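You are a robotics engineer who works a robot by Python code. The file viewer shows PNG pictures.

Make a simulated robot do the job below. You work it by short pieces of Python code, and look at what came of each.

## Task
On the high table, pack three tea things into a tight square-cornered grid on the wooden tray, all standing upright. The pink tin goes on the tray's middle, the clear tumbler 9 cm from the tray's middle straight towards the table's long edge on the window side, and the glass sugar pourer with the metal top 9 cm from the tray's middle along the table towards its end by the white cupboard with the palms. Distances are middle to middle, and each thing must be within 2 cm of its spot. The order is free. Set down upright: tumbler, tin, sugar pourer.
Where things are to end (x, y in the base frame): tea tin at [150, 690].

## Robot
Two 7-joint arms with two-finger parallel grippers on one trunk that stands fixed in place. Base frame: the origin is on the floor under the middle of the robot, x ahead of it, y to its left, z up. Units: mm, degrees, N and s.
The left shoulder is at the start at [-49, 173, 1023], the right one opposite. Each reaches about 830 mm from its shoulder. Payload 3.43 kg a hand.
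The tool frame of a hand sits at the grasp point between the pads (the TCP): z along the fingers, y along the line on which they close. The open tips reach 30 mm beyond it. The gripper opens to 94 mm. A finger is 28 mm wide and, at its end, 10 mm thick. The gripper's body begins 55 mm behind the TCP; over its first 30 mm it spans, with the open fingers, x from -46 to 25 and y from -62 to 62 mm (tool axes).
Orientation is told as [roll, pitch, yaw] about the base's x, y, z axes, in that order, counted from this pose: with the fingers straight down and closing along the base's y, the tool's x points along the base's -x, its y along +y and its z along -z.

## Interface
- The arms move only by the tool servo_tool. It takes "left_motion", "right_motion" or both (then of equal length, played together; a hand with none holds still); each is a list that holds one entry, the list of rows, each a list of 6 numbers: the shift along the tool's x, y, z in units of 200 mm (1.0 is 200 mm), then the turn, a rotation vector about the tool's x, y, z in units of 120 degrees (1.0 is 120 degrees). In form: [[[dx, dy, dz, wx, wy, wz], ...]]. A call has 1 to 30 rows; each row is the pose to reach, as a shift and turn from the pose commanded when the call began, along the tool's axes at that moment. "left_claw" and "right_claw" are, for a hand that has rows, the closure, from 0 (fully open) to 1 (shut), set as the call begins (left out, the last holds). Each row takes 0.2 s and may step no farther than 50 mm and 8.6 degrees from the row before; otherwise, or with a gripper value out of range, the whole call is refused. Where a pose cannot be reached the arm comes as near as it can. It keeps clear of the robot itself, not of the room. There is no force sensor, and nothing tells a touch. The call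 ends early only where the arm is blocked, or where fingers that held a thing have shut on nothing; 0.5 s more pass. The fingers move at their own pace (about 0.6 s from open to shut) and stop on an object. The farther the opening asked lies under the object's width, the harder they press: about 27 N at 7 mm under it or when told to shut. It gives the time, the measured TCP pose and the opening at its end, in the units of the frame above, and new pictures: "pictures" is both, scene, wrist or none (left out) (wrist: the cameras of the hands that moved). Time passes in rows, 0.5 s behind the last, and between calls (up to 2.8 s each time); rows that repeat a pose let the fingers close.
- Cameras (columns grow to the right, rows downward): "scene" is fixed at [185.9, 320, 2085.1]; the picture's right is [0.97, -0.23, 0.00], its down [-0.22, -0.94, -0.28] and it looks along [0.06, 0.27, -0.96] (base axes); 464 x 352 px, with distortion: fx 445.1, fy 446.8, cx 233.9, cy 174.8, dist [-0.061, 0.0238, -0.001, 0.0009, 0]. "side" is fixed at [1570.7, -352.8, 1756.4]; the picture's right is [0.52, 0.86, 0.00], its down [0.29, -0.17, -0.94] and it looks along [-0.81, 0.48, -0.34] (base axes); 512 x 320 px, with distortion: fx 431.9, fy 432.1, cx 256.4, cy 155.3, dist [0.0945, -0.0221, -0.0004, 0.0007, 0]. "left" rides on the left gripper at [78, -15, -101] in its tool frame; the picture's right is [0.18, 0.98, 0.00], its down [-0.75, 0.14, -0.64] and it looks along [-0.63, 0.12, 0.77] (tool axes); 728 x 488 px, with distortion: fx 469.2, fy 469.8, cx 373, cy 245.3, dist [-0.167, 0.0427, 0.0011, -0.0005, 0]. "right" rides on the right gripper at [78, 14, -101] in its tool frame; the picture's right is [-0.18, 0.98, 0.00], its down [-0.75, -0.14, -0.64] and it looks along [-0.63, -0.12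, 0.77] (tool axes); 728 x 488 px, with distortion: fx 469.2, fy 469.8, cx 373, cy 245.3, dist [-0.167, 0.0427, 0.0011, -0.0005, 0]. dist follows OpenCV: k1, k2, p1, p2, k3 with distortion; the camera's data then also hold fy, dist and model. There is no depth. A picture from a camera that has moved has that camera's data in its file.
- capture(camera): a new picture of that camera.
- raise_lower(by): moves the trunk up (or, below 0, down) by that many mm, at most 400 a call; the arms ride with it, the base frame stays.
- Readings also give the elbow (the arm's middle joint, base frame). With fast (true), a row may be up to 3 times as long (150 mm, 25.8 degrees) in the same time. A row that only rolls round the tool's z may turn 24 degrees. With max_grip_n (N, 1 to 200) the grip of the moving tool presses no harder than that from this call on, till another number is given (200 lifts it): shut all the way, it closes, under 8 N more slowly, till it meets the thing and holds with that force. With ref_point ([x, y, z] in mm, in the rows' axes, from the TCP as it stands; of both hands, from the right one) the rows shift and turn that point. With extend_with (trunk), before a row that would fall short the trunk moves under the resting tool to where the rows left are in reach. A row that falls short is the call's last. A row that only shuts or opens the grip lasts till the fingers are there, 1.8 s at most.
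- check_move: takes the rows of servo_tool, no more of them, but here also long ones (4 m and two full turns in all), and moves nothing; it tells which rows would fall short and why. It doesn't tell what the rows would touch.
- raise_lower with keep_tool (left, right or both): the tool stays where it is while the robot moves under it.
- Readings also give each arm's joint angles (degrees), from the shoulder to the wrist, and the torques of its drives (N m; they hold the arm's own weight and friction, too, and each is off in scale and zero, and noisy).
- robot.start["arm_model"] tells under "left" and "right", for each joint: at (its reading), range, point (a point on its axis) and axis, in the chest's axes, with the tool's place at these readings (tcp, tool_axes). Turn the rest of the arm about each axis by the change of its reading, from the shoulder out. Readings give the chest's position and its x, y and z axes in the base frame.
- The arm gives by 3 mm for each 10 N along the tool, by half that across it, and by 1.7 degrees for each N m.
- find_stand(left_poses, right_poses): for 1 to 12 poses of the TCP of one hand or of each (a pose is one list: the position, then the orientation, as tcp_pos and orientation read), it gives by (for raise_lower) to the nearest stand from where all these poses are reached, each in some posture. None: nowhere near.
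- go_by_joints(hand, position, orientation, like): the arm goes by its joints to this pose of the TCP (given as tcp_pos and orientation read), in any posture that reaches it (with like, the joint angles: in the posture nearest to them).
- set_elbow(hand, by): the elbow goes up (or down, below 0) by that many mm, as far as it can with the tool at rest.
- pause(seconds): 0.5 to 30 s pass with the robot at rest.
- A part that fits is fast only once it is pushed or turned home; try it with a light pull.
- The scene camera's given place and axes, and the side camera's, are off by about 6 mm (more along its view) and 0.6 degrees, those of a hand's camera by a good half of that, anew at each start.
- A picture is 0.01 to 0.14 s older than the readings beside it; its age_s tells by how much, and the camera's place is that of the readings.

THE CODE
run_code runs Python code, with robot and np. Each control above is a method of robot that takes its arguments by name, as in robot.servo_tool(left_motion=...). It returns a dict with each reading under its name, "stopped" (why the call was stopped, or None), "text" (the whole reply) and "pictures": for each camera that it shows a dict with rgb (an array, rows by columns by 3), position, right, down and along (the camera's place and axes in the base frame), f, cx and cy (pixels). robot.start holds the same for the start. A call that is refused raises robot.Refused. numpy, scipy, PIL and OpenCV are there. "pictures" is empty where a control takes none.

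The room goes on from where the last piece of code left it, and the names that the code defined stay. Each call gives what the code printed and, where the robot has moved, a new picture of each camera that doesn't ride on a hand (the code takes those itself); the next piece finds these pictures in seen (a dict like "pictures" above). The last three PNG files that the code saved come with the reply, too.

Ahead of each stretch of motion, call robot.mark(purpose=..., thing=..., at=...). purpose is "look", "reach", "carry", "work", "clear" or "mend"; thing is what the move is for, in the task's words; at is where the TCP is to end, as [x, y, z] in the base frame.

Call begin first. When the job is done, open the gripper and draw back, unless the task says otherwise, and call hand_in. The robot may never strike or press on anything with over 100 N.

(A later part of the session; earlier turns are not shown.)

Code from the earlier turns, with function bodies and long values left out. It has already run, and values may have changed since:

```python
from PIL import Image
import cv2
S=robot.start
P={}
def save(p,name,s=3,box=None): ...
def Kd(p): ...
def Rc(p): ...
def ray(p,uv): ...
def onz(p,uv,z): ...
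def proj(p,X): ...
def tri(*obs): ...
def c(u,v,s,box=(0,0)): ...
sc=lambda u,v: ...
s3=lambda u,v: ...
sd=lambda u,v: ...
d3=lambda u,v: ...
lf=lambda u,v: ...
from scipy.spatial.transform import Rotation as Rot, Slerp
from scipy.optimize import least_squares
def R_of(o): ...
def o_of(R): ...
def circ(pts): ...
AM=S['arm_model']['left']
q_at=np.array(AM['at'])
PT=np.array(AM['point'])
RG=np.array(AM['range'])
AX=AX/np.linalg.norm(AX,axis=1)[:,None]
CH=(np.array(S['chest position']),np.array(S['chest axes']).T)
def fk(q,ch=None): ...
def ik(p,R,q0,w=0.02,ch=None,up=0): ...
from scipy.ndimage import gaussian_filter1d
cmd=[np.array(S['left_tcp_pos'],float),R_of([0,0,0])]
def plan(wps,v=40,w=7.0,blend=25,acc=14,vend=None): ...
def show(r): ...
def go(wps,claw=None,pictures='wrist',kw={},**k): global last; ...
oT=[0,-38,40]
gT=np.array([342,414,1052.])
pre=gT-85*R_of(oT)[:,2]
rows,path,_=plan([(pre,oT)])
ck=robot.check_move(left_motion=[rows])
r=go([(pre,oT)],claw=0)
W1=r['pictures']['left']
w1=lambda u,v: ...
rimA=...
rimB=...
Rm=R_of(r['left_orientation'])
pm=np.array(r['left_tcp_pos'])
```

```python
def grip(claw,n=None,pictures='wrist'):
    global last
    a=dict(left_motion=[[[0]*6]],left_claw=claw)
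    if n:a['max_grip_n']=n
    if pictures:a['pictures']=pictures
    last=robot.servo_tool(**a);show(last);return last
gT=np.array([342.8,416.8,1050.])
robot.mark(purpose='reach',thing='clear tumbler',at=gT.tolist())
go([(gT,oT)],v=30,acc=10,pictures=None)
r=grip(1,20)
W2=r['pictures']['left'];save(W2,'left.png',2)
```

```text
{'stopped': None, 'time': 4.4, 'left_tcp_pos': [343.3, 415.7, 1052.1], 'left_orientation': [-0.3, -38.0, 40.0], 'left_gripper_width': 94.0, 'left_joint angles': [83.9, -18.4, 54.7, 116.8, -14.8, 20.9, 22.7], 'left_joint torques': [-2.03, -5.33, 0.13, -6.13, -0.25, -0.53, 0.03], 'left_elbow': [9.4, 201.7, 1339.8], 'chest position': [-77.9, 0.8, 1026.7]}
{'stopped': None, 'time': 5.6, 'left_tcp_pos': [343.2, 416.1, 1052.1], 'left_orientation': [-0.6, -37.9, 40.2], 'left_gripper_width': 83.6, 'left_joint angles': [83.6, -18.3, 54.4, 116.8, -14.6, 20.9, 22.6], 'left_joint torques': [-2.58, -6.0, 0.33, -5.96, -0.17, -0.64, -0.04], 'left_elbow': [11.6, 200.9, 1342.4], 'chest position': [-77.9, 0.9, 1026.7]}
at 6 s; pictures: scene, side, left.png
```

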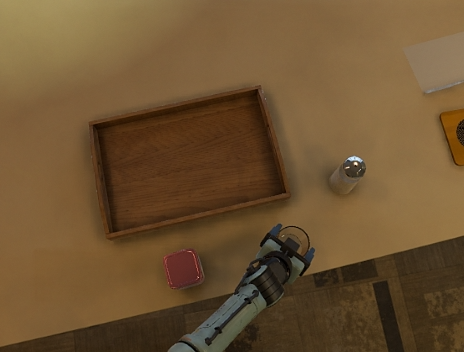

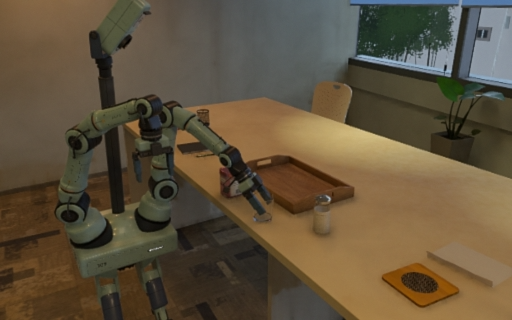

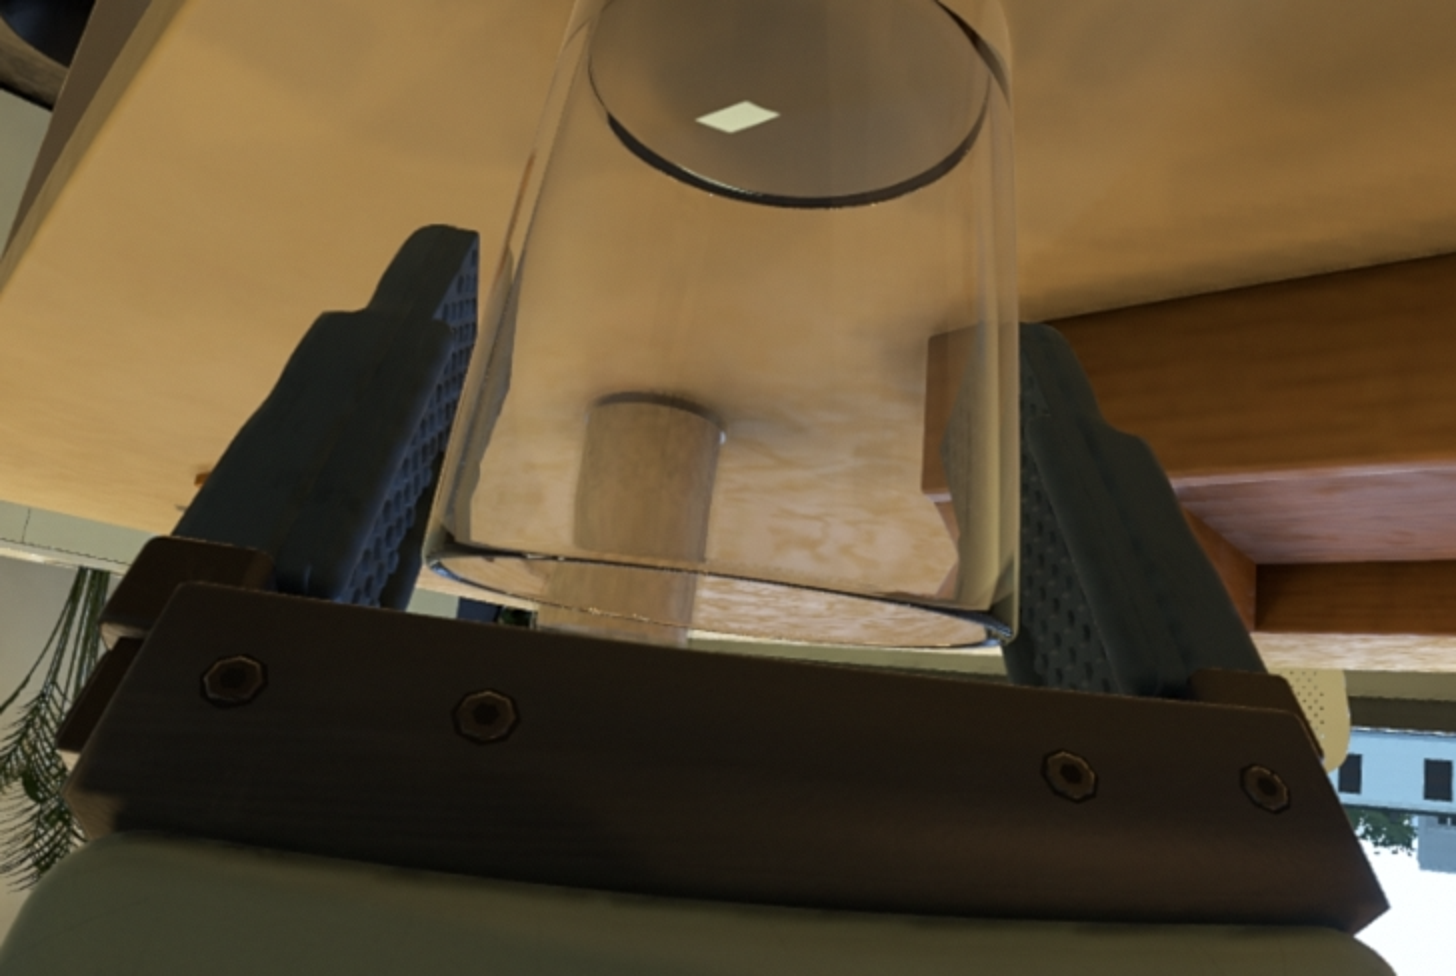

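```python
r=robot.capture(camera='left');print(r['text'])
W2=r['pictures']['left']
im=(255*(W2['rgb']/255.)**0.55).astype(np.uint8)
save(im,'left.png',3,(120,90,620,370))
save(seen['scene'],'scene_c.png',10,(245,205,335,295))
w2=lambda u,v:(W2,c(u,v,2))
print('tray floor far corner',tri(w2(1257,563),w1(1198,460)),tri(w2(1257,563),s3(768,285)))
print('tray corner',tri(lf(1228,428),w2(922,497)),tri(lf(1196,381),w2(928,337)))
for z in (990,993,996,999):print(z,onz(*w2(1257,563),z),onz(*w2(1450,560),z),onz(*w1(1198,460),z),onz(*w1(1450,438),z),onz(*sd(675,143),z),onz(*sd(1040,325),z))
for z in (980,983,986,989):print(z,onz(*w2(1100,310),z),onz(*w2(1450,253),z),onz(*w1(1200,132),z),onz(*lf(1196,381),z))
```

```text
taken
tray floor far corner (array([373.9, 836.9, 986.4]), [0.6, 0.6]) (array([369.9, 833.5, 986.7]), [2.6, 2.6])
tray corner (array([ 380.9,  526.4, 1026.6]), [3.8, 3.8]) (array([383.6, 528.2, 981.5]), [4.3, 4.3])
990 [368.7 816.5 990. ] [281.4 817.1 990. ] [371.3 826.  990. ] [239.5 822.  990. ] [-76.2 827.4 990. ] [256.3 836.7 990. ]
993 [365.1 800.5 993. ] [280.6 801.2 993. ] [368.5 816.  993. ] [239.  812.1 993. ] [-69.8 822.8 993. ] [261.4 832.  993. ]
996 [361.5 784.6 996. ] [279.9 785.2 996. ] [365.6 806.  996. ] [238.6 802.2 996. ] [-63.3 818.2 996. ] [266.5 827.4 996. ]
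999 [357.9 768.6 999. ] [279.1 769.2 999. ] [362.7 796.  999. ] [238.2 792.3 999. ] [-56.9 813.6 999. ] [271.7 822.7 999. ]
980 [341.1 531.7 980. ] [263.6 531.6 980. ] [283.3 531.  980. ] [380.4 531.1 980. ]
983 [338.7 525.6 983. ] [263.4 525.5 983. ] [282.2 526.8 983. ] [378.9 529.  983. ]
986 [336.2 519.6 986. ] [263.3 519.5 986. ] [281.  522.5 986. ] [377.3 526.9 986. ]
989 [333.8 513.6 989. ] [263.1 513.5 989. ] [279.8 518.3 989. ] [375.7 524.8 989. ]
at 6 s; pictures: left.png, scene_c.png
```

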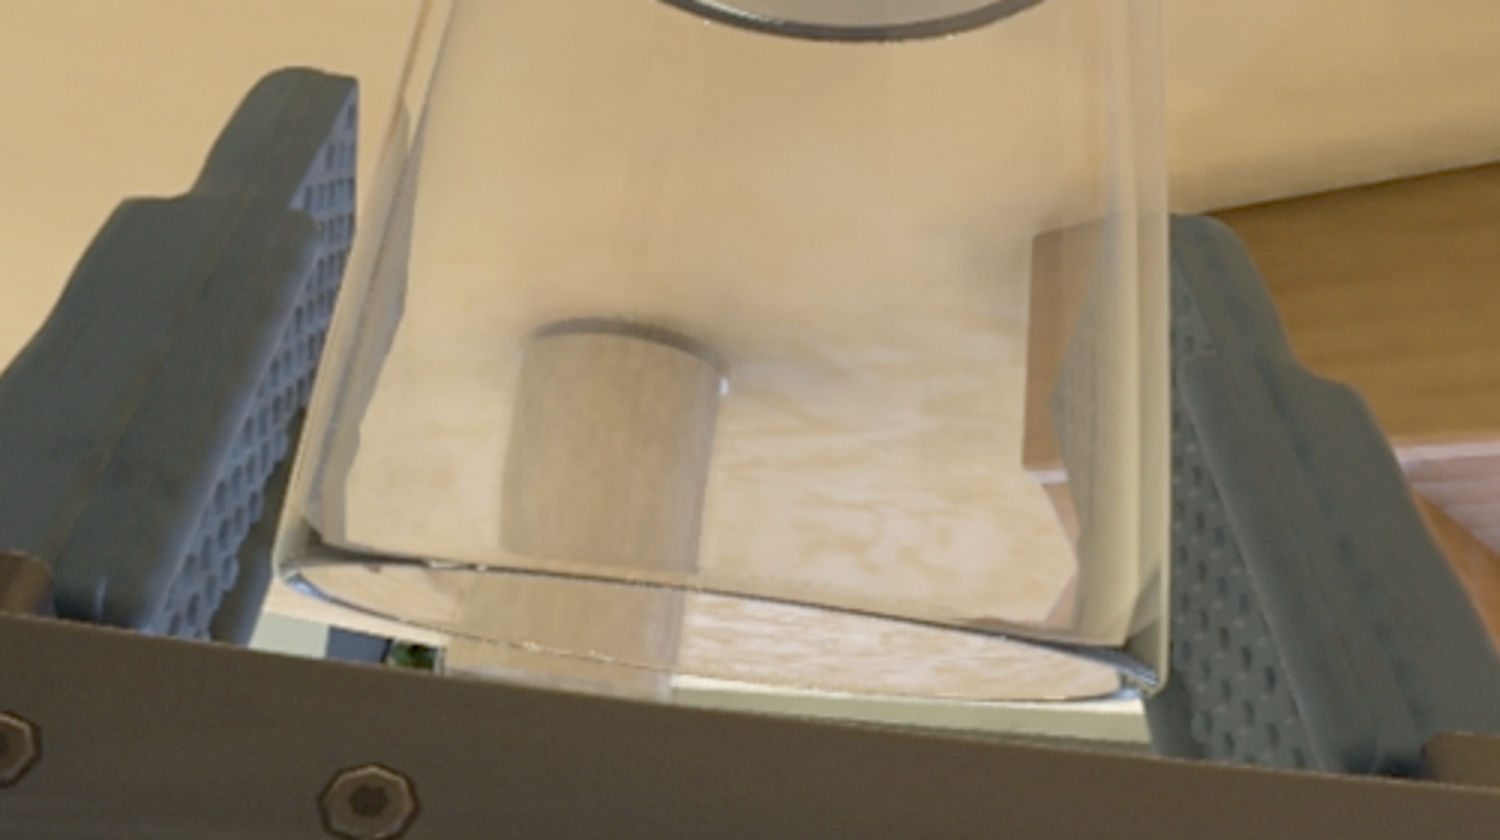

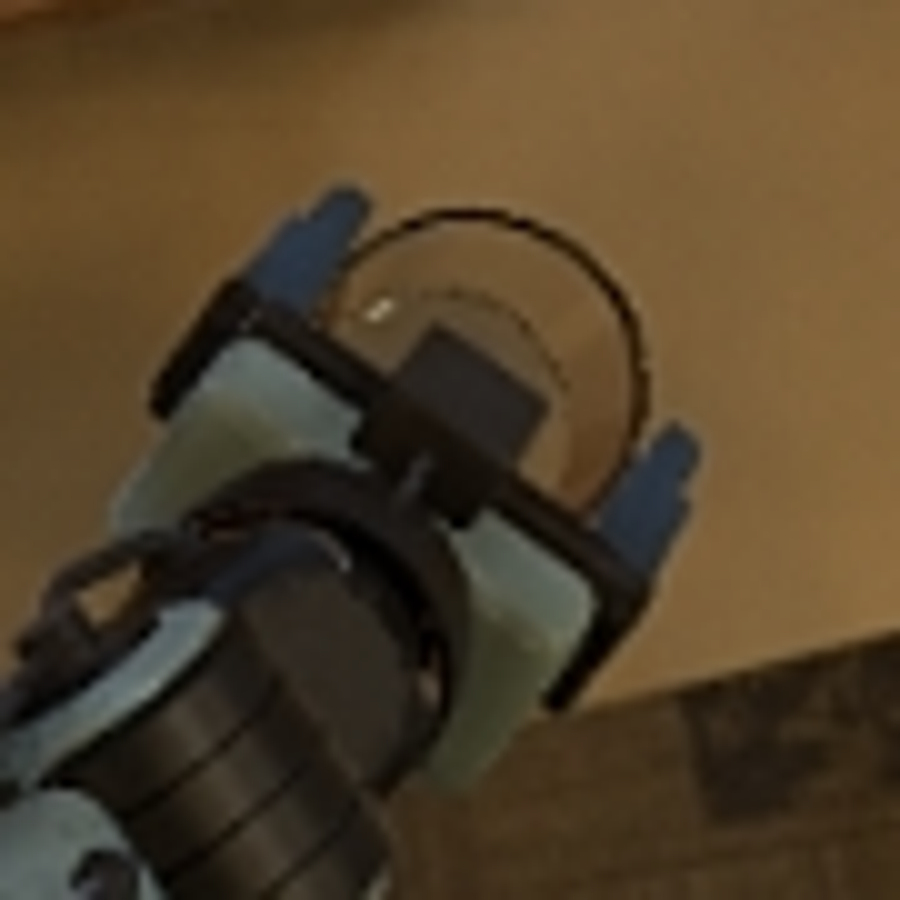

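```python
cs=[onz(*s3(u,v),1027) for u,v in [(267,366),(782,255),(872,589),(319,716)]];print(cs,np.mean(cs,0))
# scene camera bias from the finger tips
Rm=R_of(last['left_orientation']);pm=np.array(last['left_tcp_pos'])
im=np.array(Image.fromarray(seen['scene']['rgb']).crop((245,205,335,295)).resize((900,900),Image.BICUBIC))
for sy in(-1,1):
  for x in(-14,14):
    for y in(41.8,51.8):
      u,v=proj(seen['scene'],pm+Rm@np.array([x,sy*y,30]))[0]
      cv2.circle(im,(int((u-245+.5)*10),int((v-205+.5)*10)),4,(255,0,0),-1)
save(im,'scene_c.png',1)
def overlay(p,circles,name,s=2):
    im=np.array(Image.fromarray(p['rgb']).resize((p['rgb'].shape[1]*s,p['rgb'].shape[0]*s),Image.BICUBIC))
    a=np.linspace(0,2*np.pi,48)
    for x,y,z,rad in circles:
        for u,v in proj(p,np.c_[x+rad*np.cos(a),y+rad*np.sin(a),z+0*a]):
            cv2.circle(im,(int((u+.5)*s),int((v+.5)*s)),2,(255,0,0),-1)
    save(im,name,1)
overlay(W2,[(344.3,415,1072,39),(344.3,415,993,31)],'left.png')
oT2=[0,-38,75]
wps=[(gT+[0,0,75],oT),([250,600,1135],[0,-38,58]),([150,776,1110],oT2),([150,776,1078],oT2)]
rows,path,_=plan(wps,v=36,blend=18,acc=10);print(len(rows),path)
print(robot.check_move(left_motion=[rows])['text'])
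```

```text
[array([ -76.9,  841. , 1027. ]), array([ 379.7,  840.4, 1027. ]), array([ 377.6,  533. , 1027. ]), array([ -78.4,  533.4, 1027. ])] [ 150.5  687.  1027. ]
18 [[ 342.8  416.8 1056.7]
 [ 342.8  416.8 1072.9]
 [ 342.5  417.3 1098.1]
 [ 337.5  427.2 1121.6]
 [ 323.5  455.  1127. ]
 [ 307.6  486.2 1128.8]
 [ 291.8  517.5 1130.5]
 [ 275.9  548.8 1132.2]
 [ 260.   580.1 1133.8]
 [ 243.6  611.  1133. ]
 [ 226.5  641.3 1129.1]
 [ 209.3  671.7 1124.8]
 [ 192.1  702.  1120.5]
 [ 174.9  732.3 1116.2]
 [ 159.   760.1 1110.5]
 [ 151.7  773.  1097.8]
 [ 150.3  775.5 1084.2]
 [ 150.   776.  1078. ]]
every row is in reach
at 6 s; pictures: scene, side, scene_c.png, left.png
```

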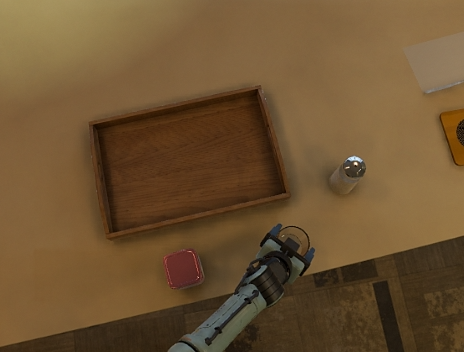

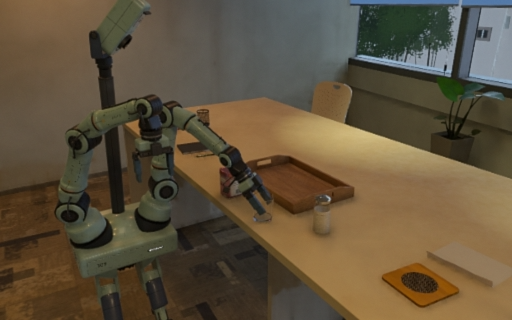

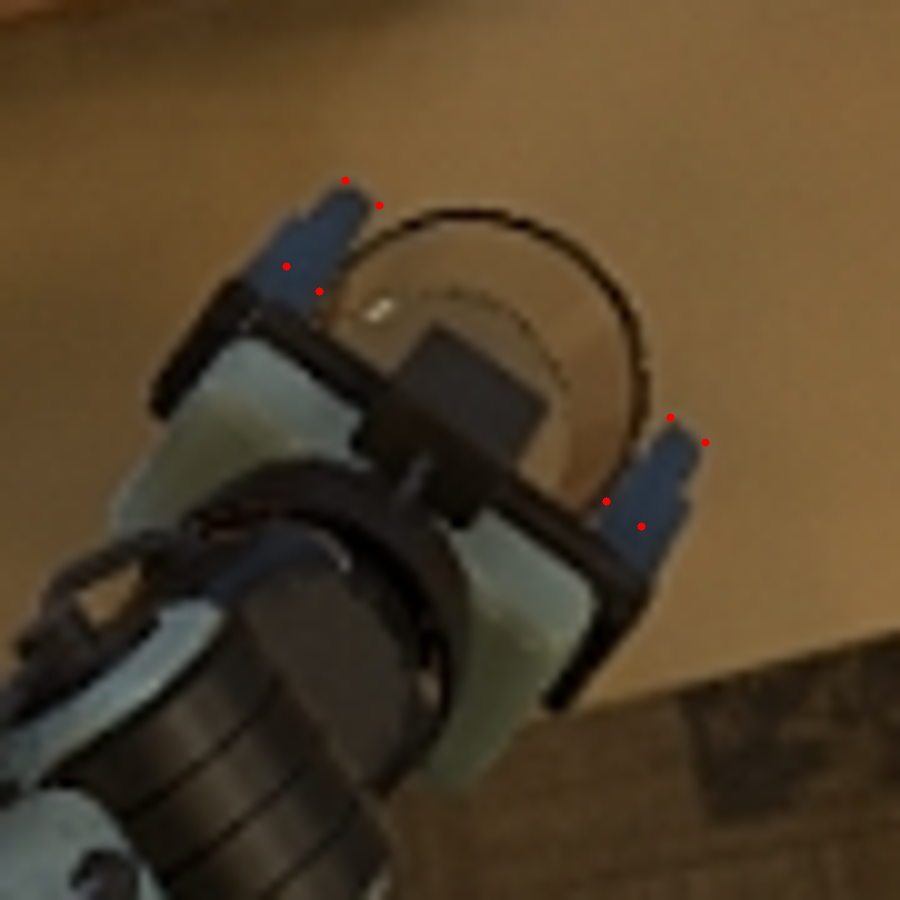

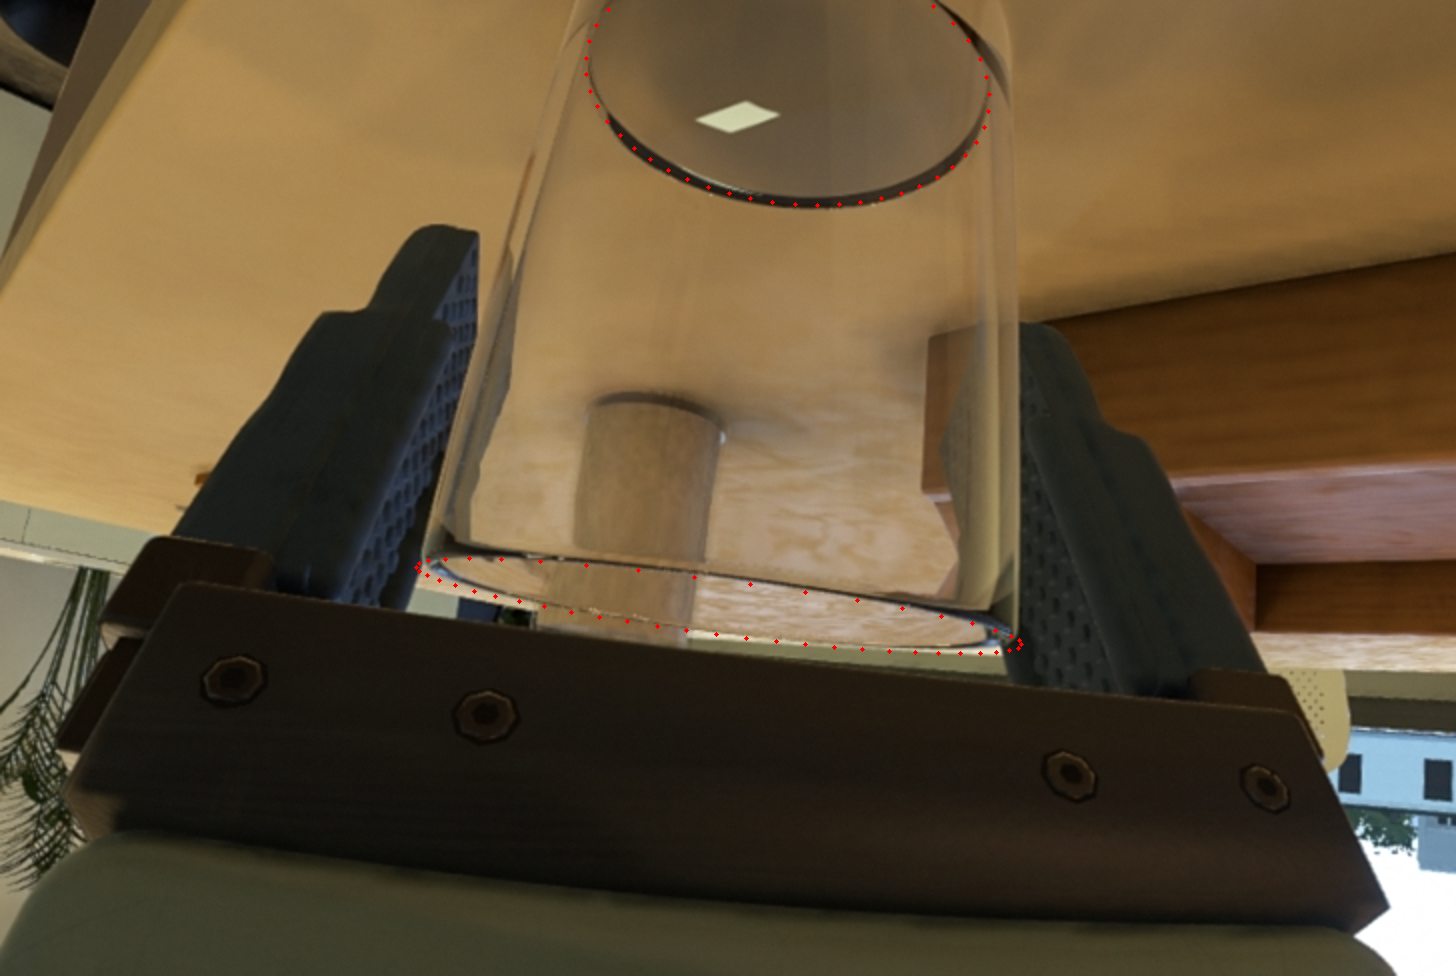

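```python
save(seen['side'],'side_c.png',10,(195,135,295,235))
wps=[(gT+[0,0,75],oT),([250,600,1135],[0,-38,58]),([150,777,1110],oT2),([150,777,1075],oT2)]
robot.mark(purpose='carry',thing='clear tumbler',at=[150,777,1058])
r=go(wps,v=36,blend=18,acc=10)
W3=r['pictures']['left'];save(W3,'left.png',2)
```

```text
{'stopped': 'stopped in row 8 (left hand): the held thing left the tool; the commanded pose is now the measured one', 'time': 7.8, 'left_tcp_pos': [289.1, 522.5, 1128.0], 'left_orientation': [-0.3, -38.1, 50.4], 'left_gripper_width': 52.8, 'left_joint angles': [74.4, -16.3, 32.0, 101.5, -8.6, 35.8, 11.7], 'left_joint torques': [-2.16, -9.4, -0.14, -6.37, -0.12, -0.74, -0.05], 'left_elbow': [-9.8, 223.2, 1344.2], 'chest position': [-77.8, 0.8, 1026.7]}
time: 7.8
left_tcp_pos: [289.1, 522.5, 1128.0]
left_orientation: [-0.3, -38.1, 50.4]
left_gripper_width: 52.8
left_joint angles: [74.4, -16.3, 32.0, 101.5, -8.6, 35.8, 11.7]
left_joint torques: [-2.16, -9.4, -0.14, -6.37, -0.12, -0.74, -0.05]
left_elbow: [-9.8, 223.2, 1344.2]
right_tcp_pos: [294.0, 38.9, 1242.1]
right_orientation: [0.1, -0.1, -0.1]
right_gripper_width: 94.2
right_joint angles: [-65.7, 27.5, -26.7, 53.6, -8.3, 108.9, 37.3]
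right_joint torques: [-3.47, -8.78, 2.03, -5.19, -0.01, 0.18, 0.12]
right_elbow: [76.6, -122.0, 1317.3]
left joints allow a turn about the tool's z of: [200.0, -210.0]
trunk travel left (down, up): [-298.0, 37.0]
chest position: [-77.8, 0.8, 1026.7]
chest axes: [[0.9922, 0.0, -0.1247], [0.0, 1.0, 0.0], [0.1247, 0.0, 0.9922]]
stopped in row 8 (left hand): the held thing left the tool; the commanded pose is now the measured one
at 8 s; pictures: scene, side, side_c.png, left.png
```

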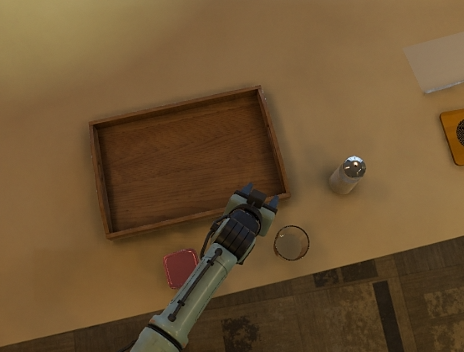

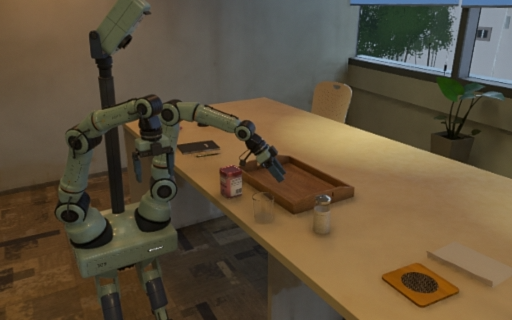

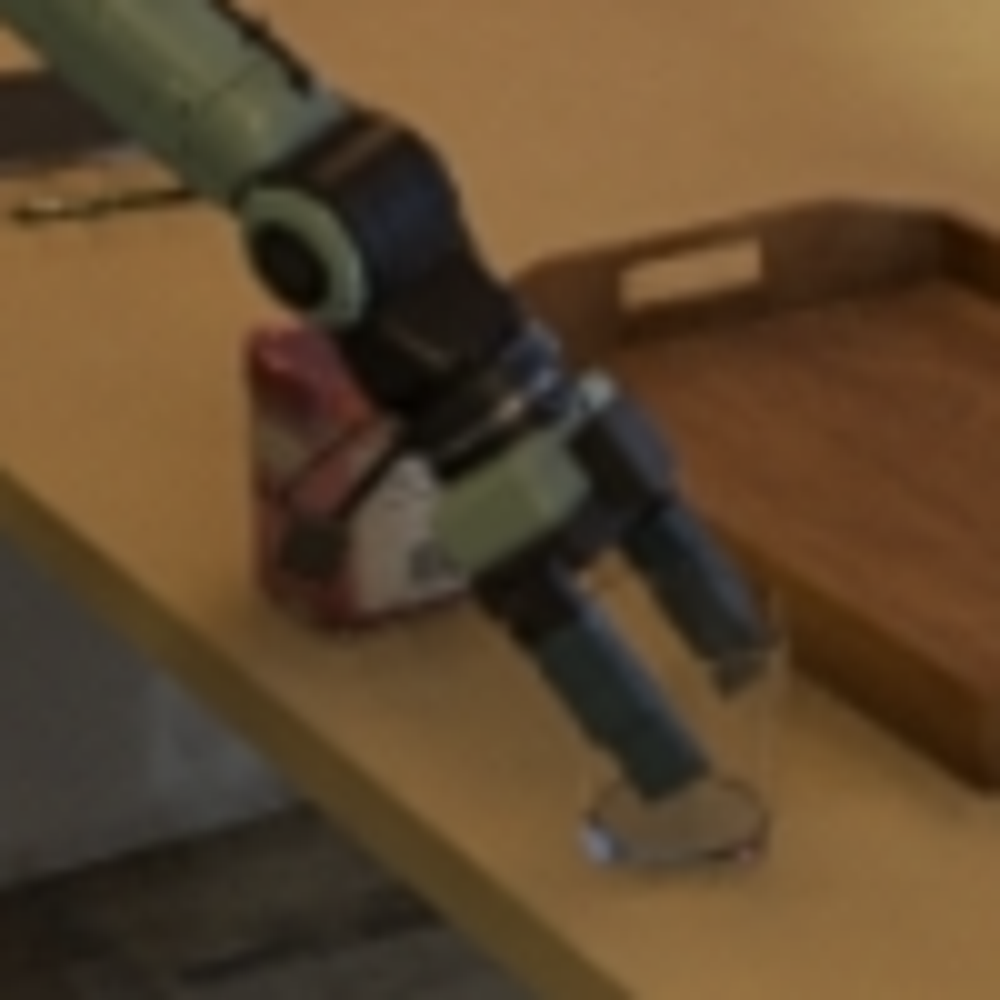

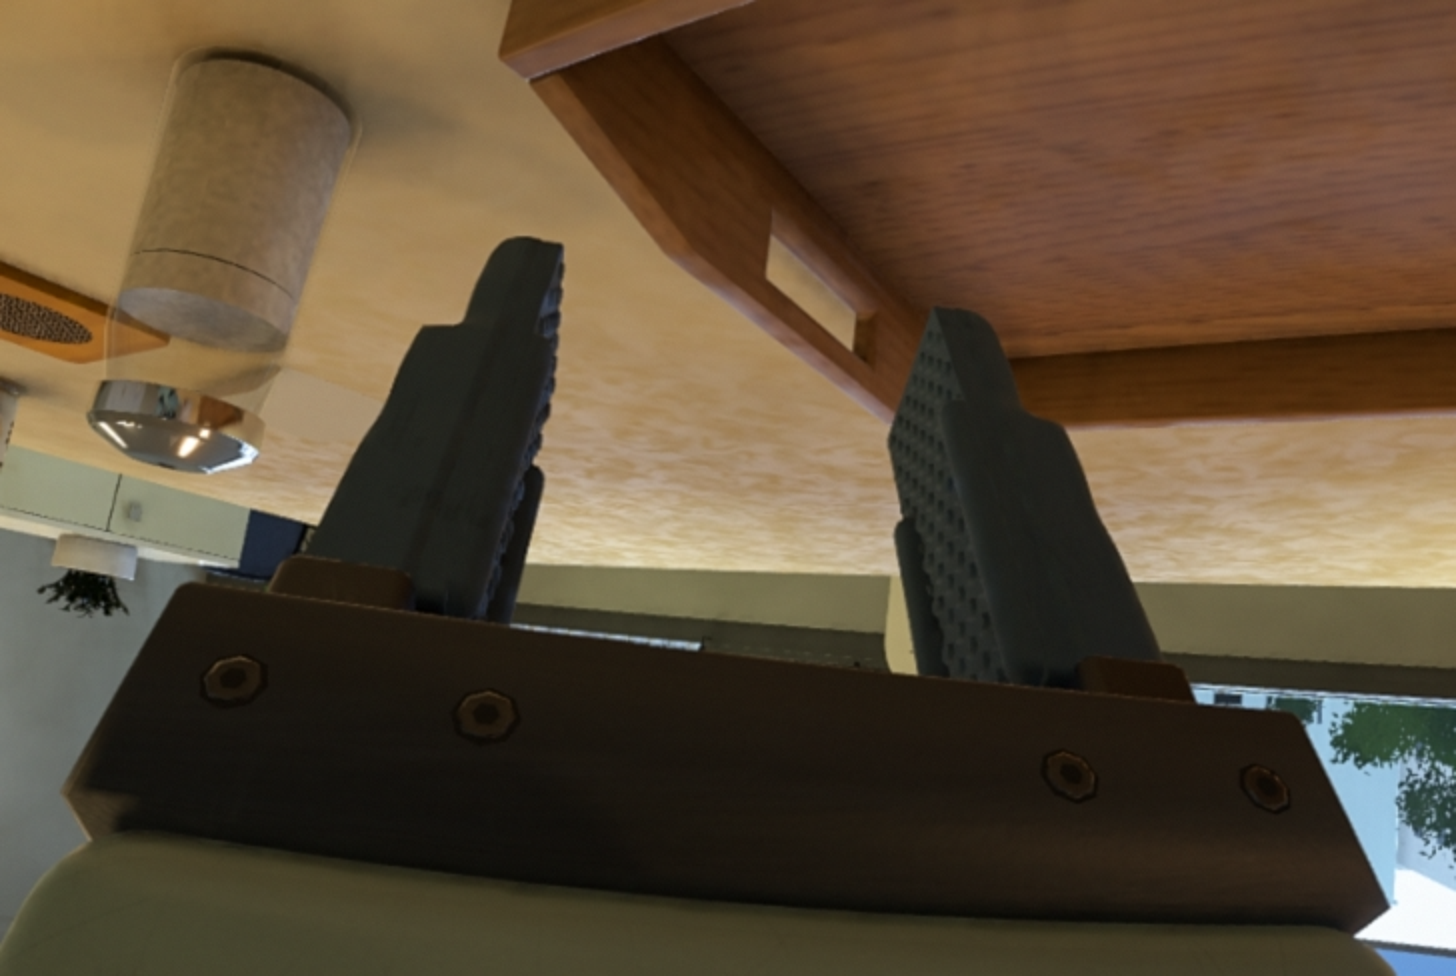

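```python
cmd[0]=np.array(last['left_tcp_pos']);cmd[1]=R_of(last['left_orientation'])
W3b=robot.capture(camera='left')['pictures']['left']
save((255*(W3b['rgb']/255.)**0.45).astype(np.uint8),'left.png',3,(130,100,610,360))
save((255*(W1['rgb']/255.)**0.45).astype(np.uint8),'left1.png',2.4,(50,90,660,370))
SC=robot.capture(camera='scene')['pictures']['scene']
save(np.hstack([P['scene']['rgb'][215:275,262:322],SC['rgb'][215:275,262:322]]),'scene_c.png',10)
TC=dict(W3);Rm=cmd[1];pm=cmd[0]
TC['position']=Rm.T@(W3['position']-pm)+[0,2.4,0]
for k in('right','down','along'):TC[k]=Rm.T@W3[k]
def ftri(obs):
    A=np.zeros((3,3));b=np.zeros(3)
    for (u,v),s,w in obs:
        o,d=ray(TC,c(u,v,2));o=o*[1,s,1]-[0,w/2,0];d=d*[1,s,1]
        M=np.eye(3)-np.outer(d,d);A+=M;b+=M@o
    return np.linalg.solve(A,b)
print('far ridge',ftri([((416,450),-1,94),((1008,539),1,94)]))
print('near ridge',ftri([((408,318),-1,94),((1062,425),1,94)]))
print('tip',ftri([((444,227),-1,94),((1040,327),1,94)]),ftri([((444,380),-1,94),((986,455),1,94)]))
print('tip53',ftri([((562,245),-1,52.8),((936,307),1,52.8)]),'ridge',ftri([((540,469),-1,52.8),((897,520),1,52.8)]))
print('tip both',ftri([((444,227),-1,94),((1040,327),1,94),((562,245),-1,52.8),((936,307),1,52.8)]))
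```

```text
far ridge [-13.1  -1.1   4.5]
near ridge [8.  0.  6.8]
tip [11.9  0.6 28.2] [-14.4   0.2  26.6]
tip53 [12.4  2.9 27.2] ridge [-13.    1.    4.6]
tip both [ 9.2  3.5 33.6]
at 9 s; pictures: left.png, left1.png, scene_c.png
```

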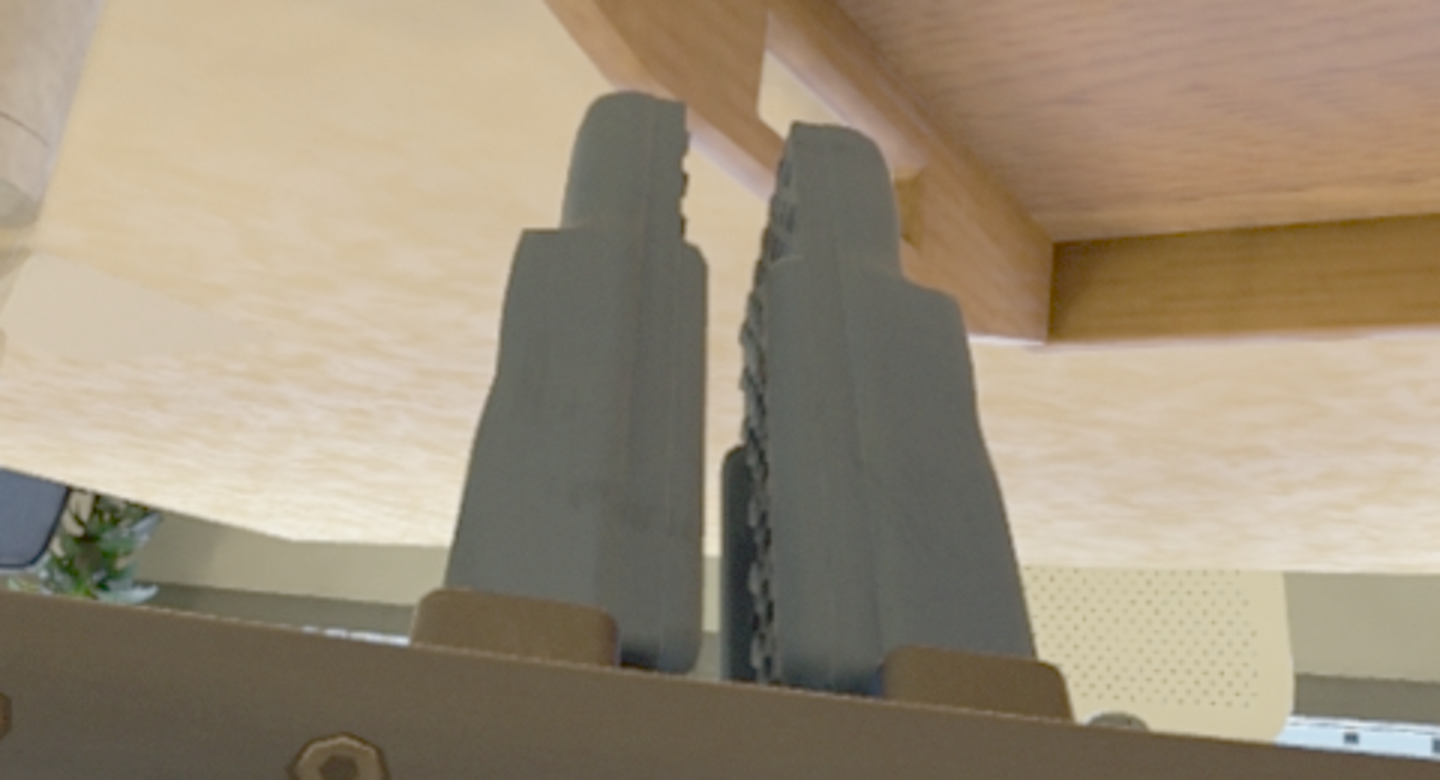

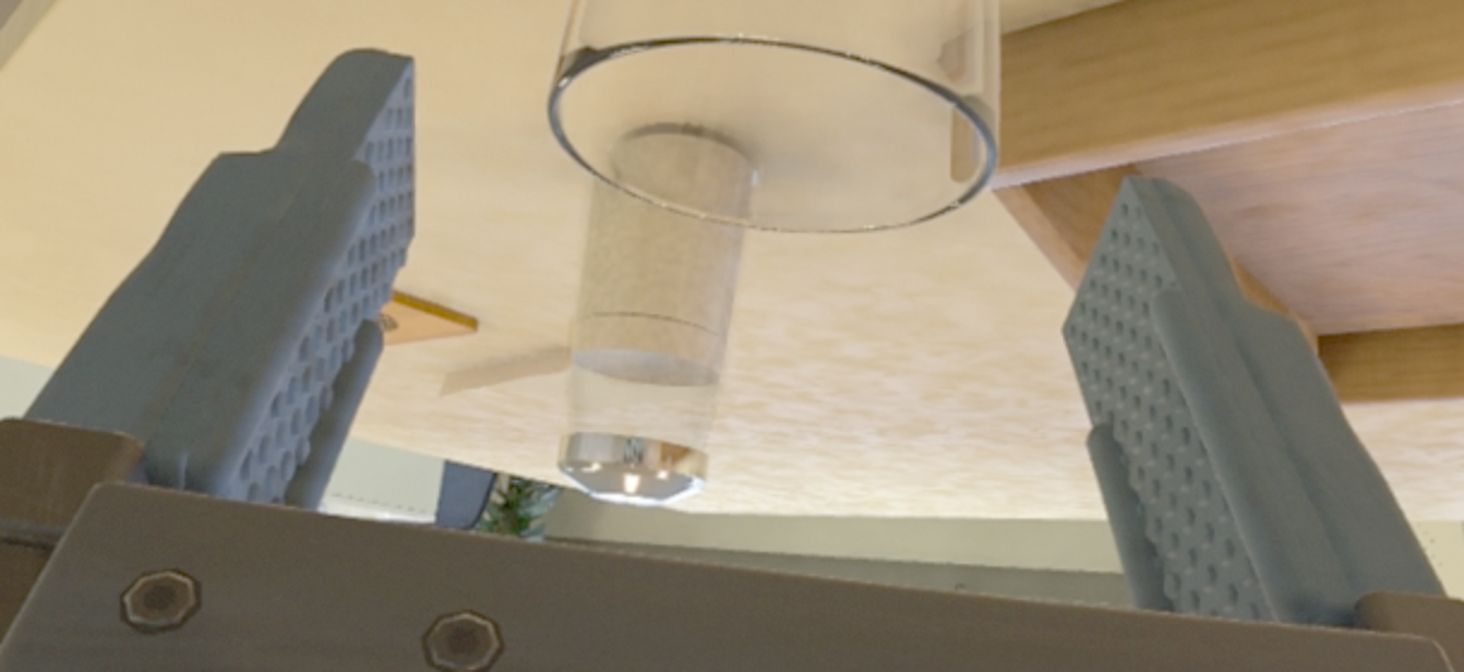

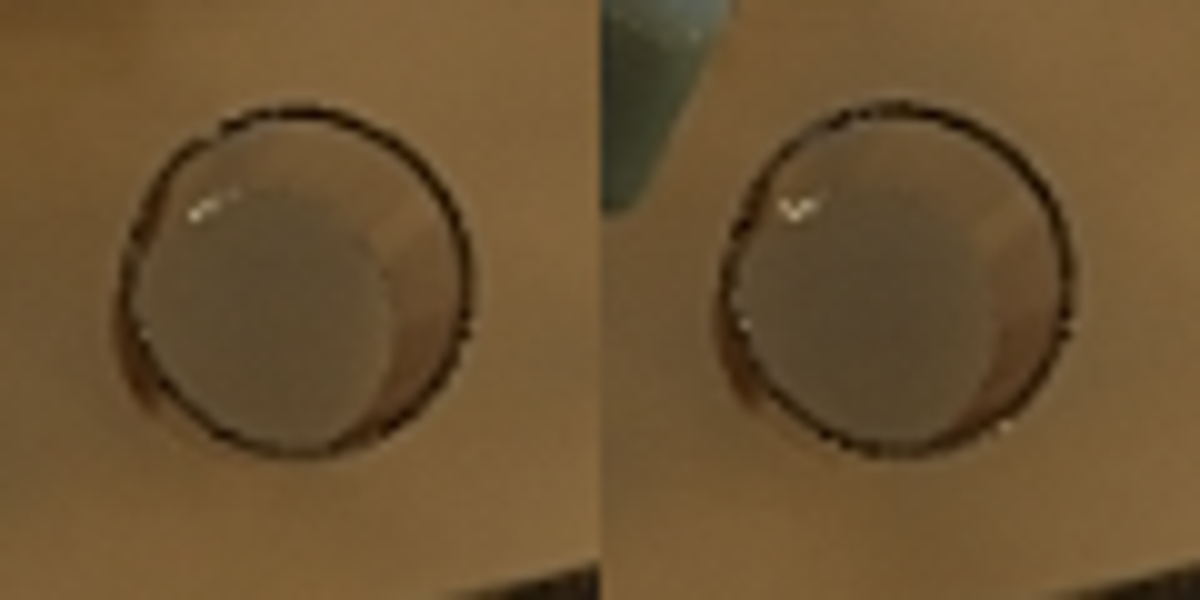

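```python
rr=robot.capture(camera='left');print({k:v for k,v in rr.items() if k!='pictures'})
W3c=rr['pictures']['left']
save((255*(W3c['rgb']/255.)**0.45).astype(np.uint8),'left.png',4,(240,110,520,350))
save((255*(P['right']['rgb']/255.)**0.6).astype(np.uint8),'right.png',2.4,(70,90,690,370))
save((255*(W2['rgb']/255.)**0.45).astype(np.uint8),'left1.png',5,(130,100,300,320))
```

```text
{'stopped': None, 'text': 'taken', 'taken': ''}
at 9 s; pictures: left.png, right.png, left1.png
```

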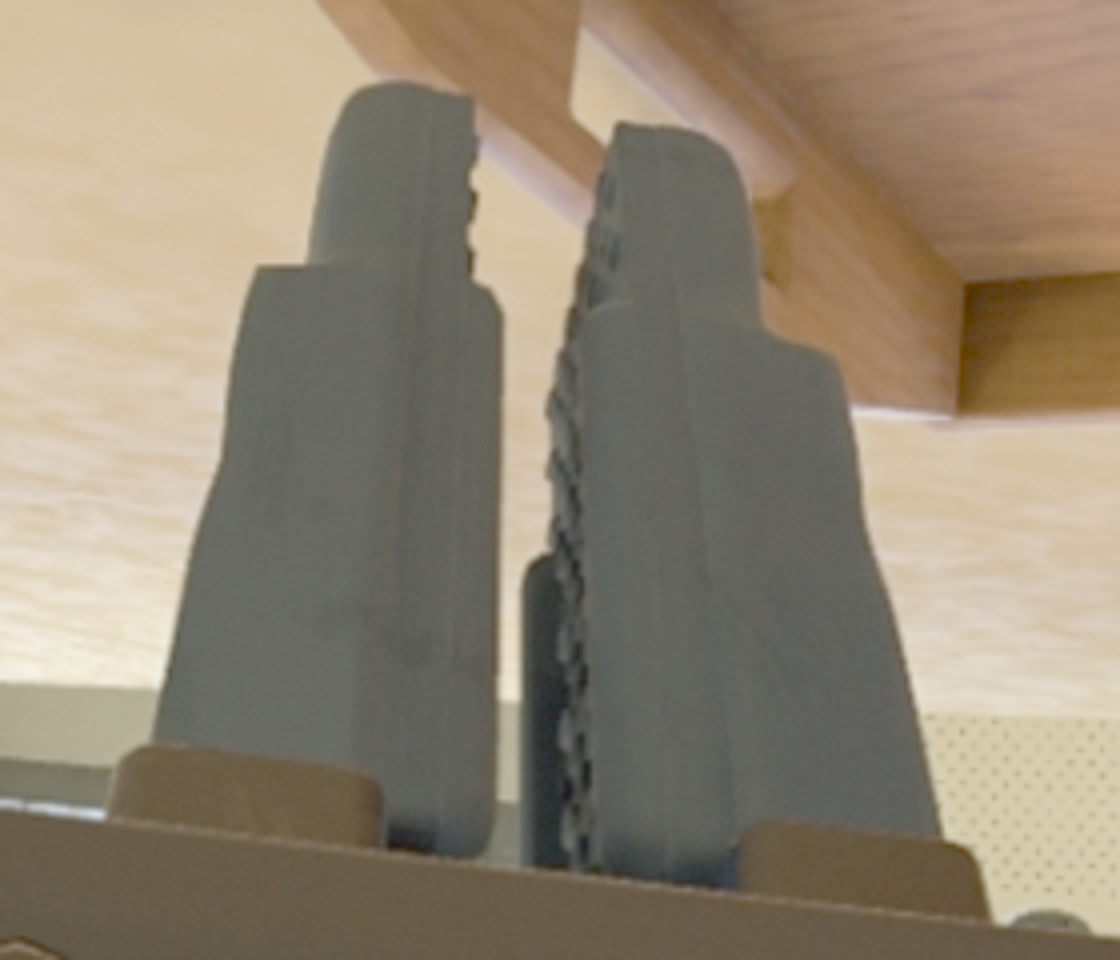

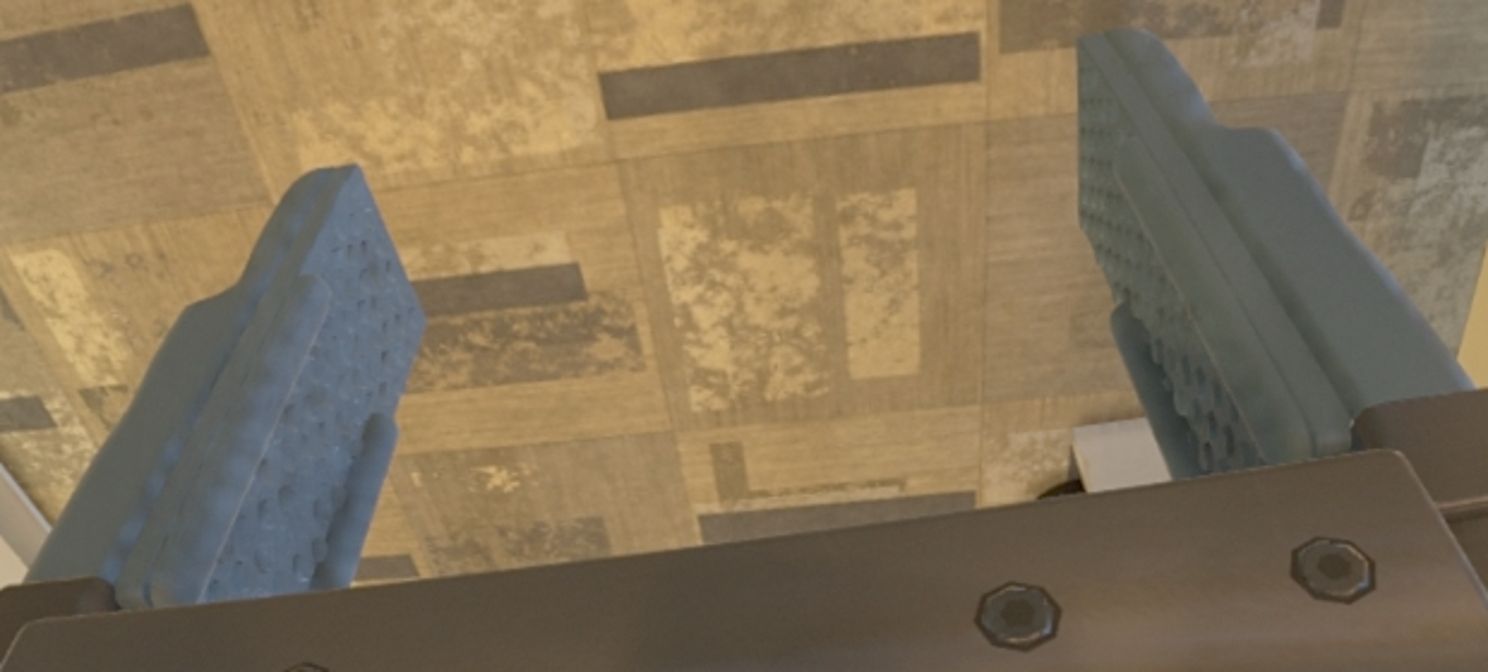

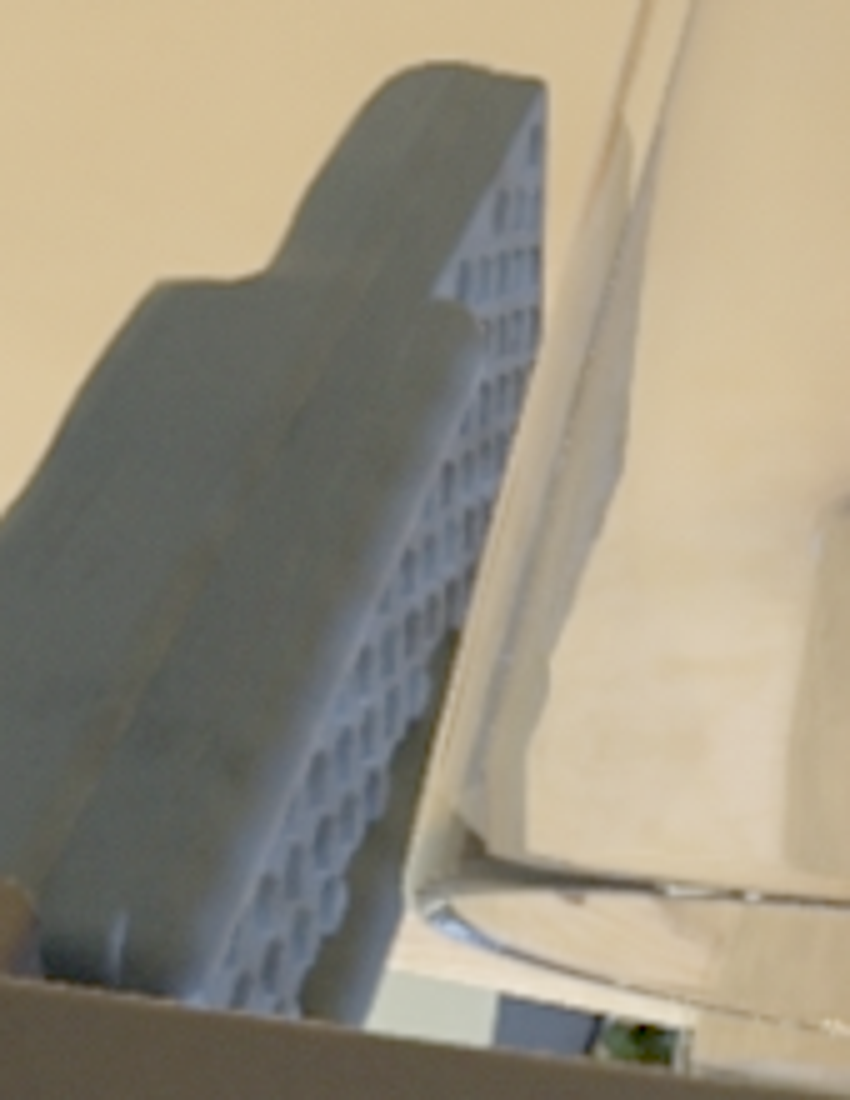

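```python
oT=[0,-38,50];axT=np.array([342.8,417.3,1033.]);gT=axT-8*R_of(oT)[:,2]
robot.mark(purpose='mend',thing='clear tumbler',at=gT.tolist())
wps=[(gT+[-5,-6,85],oT),(gT,oT)]
print(plan(wps,v=28,blend=12,acc=9)[1])
r=go(wps,claw=0,v=28,blend=12,acc=9,kw=dict(max_grip_n=200))
W4=r['pictures']['left'];overlay(W4,[(344.6,415.8,1072,39),(344.6,415.8,993,31)],'left.png')
```

```text
[[ 291.2  517.3 1127.8]
 [ 296.1  504.9 1127.4]
 [ 303.8  485.4 1126.8]
 [ 313.3  461.4 1126. ]
 [ 322.8  437.4 1125.3]
 [ 331.6  415.6 1122.3]
 [ 335.7  409.2 1104.5]
 [ 337.3  410.7 1079. ]
 [ 338.5  412.2 1058.1]
 [ 339.3  413.1 1044.9]
 [ 339.6  413.5 1039.3]]
{'stopped': None, 'time': 11.8, 'left_tcp_pos': [338.4, 411.3, 1040.7], 'left_orientation': [-0.1, -38.2, 50.0], 'left_gripper_width': 93.9, 'left_joint angles': [94.3, -23.4, 64.7, 117.9, -19.3, 21.6, 39.4], 'left_joint torques': [-2.54, -2.76, -0.57, -5.73, -0.3, -0.57, 0.02], 'left_elbow': [32.5, 170.8, 1336.6], 'chest position': [-77.8, 0.9, 1026.7]}
at 12 s; pictures: scene, side, left.png
```

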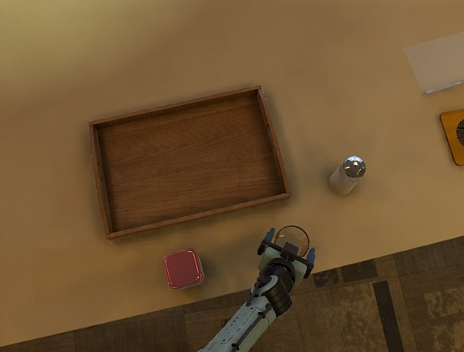

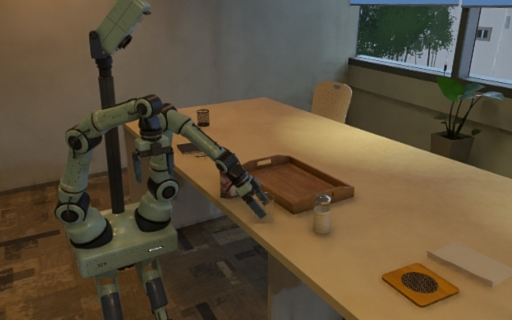

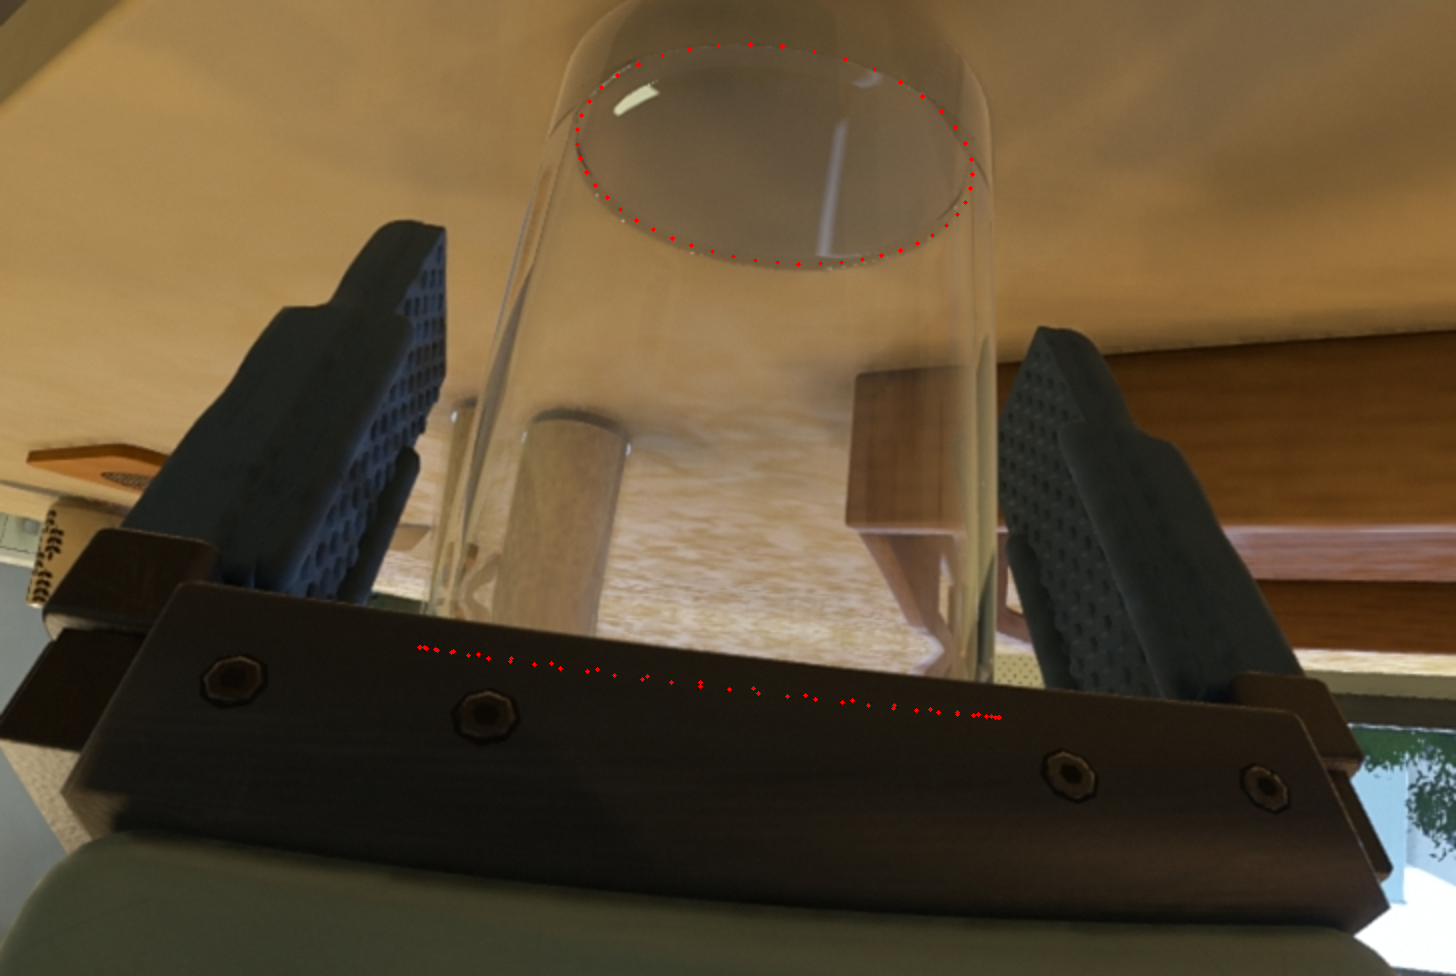

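```python
cmd[0]=cmd[0]+[-1.3,-1.7,0]
r=grip(1)
W5=r['pictures']['left'];overlay(W5,[(344.6,415.8,1072,39),(344.6,415.8,993,31)],'left.png')
```

```text
{'stopped': None, 'time': 12.8, 'left_tcp_pos': [338.9, 411.1, 1040.7], 'left_orientation': [-0.2, -38.2, 50.1], 'left_gripper_width': 80.8, 'left_joint angles': [94.4, -23.4, 64.8, 117.8, -19.3, 21.6, 39.5], 'left_joint torques': [-2.7, -3.81, -1.01, -5.64, -0.31, -0.62, -0.03], 'left_elbow': [32.5, 170.8, 1336.6], 'chest position': [-77.8, 0.8, 1026.7]}
at 13 s; pictures: scene, side, left.png
```

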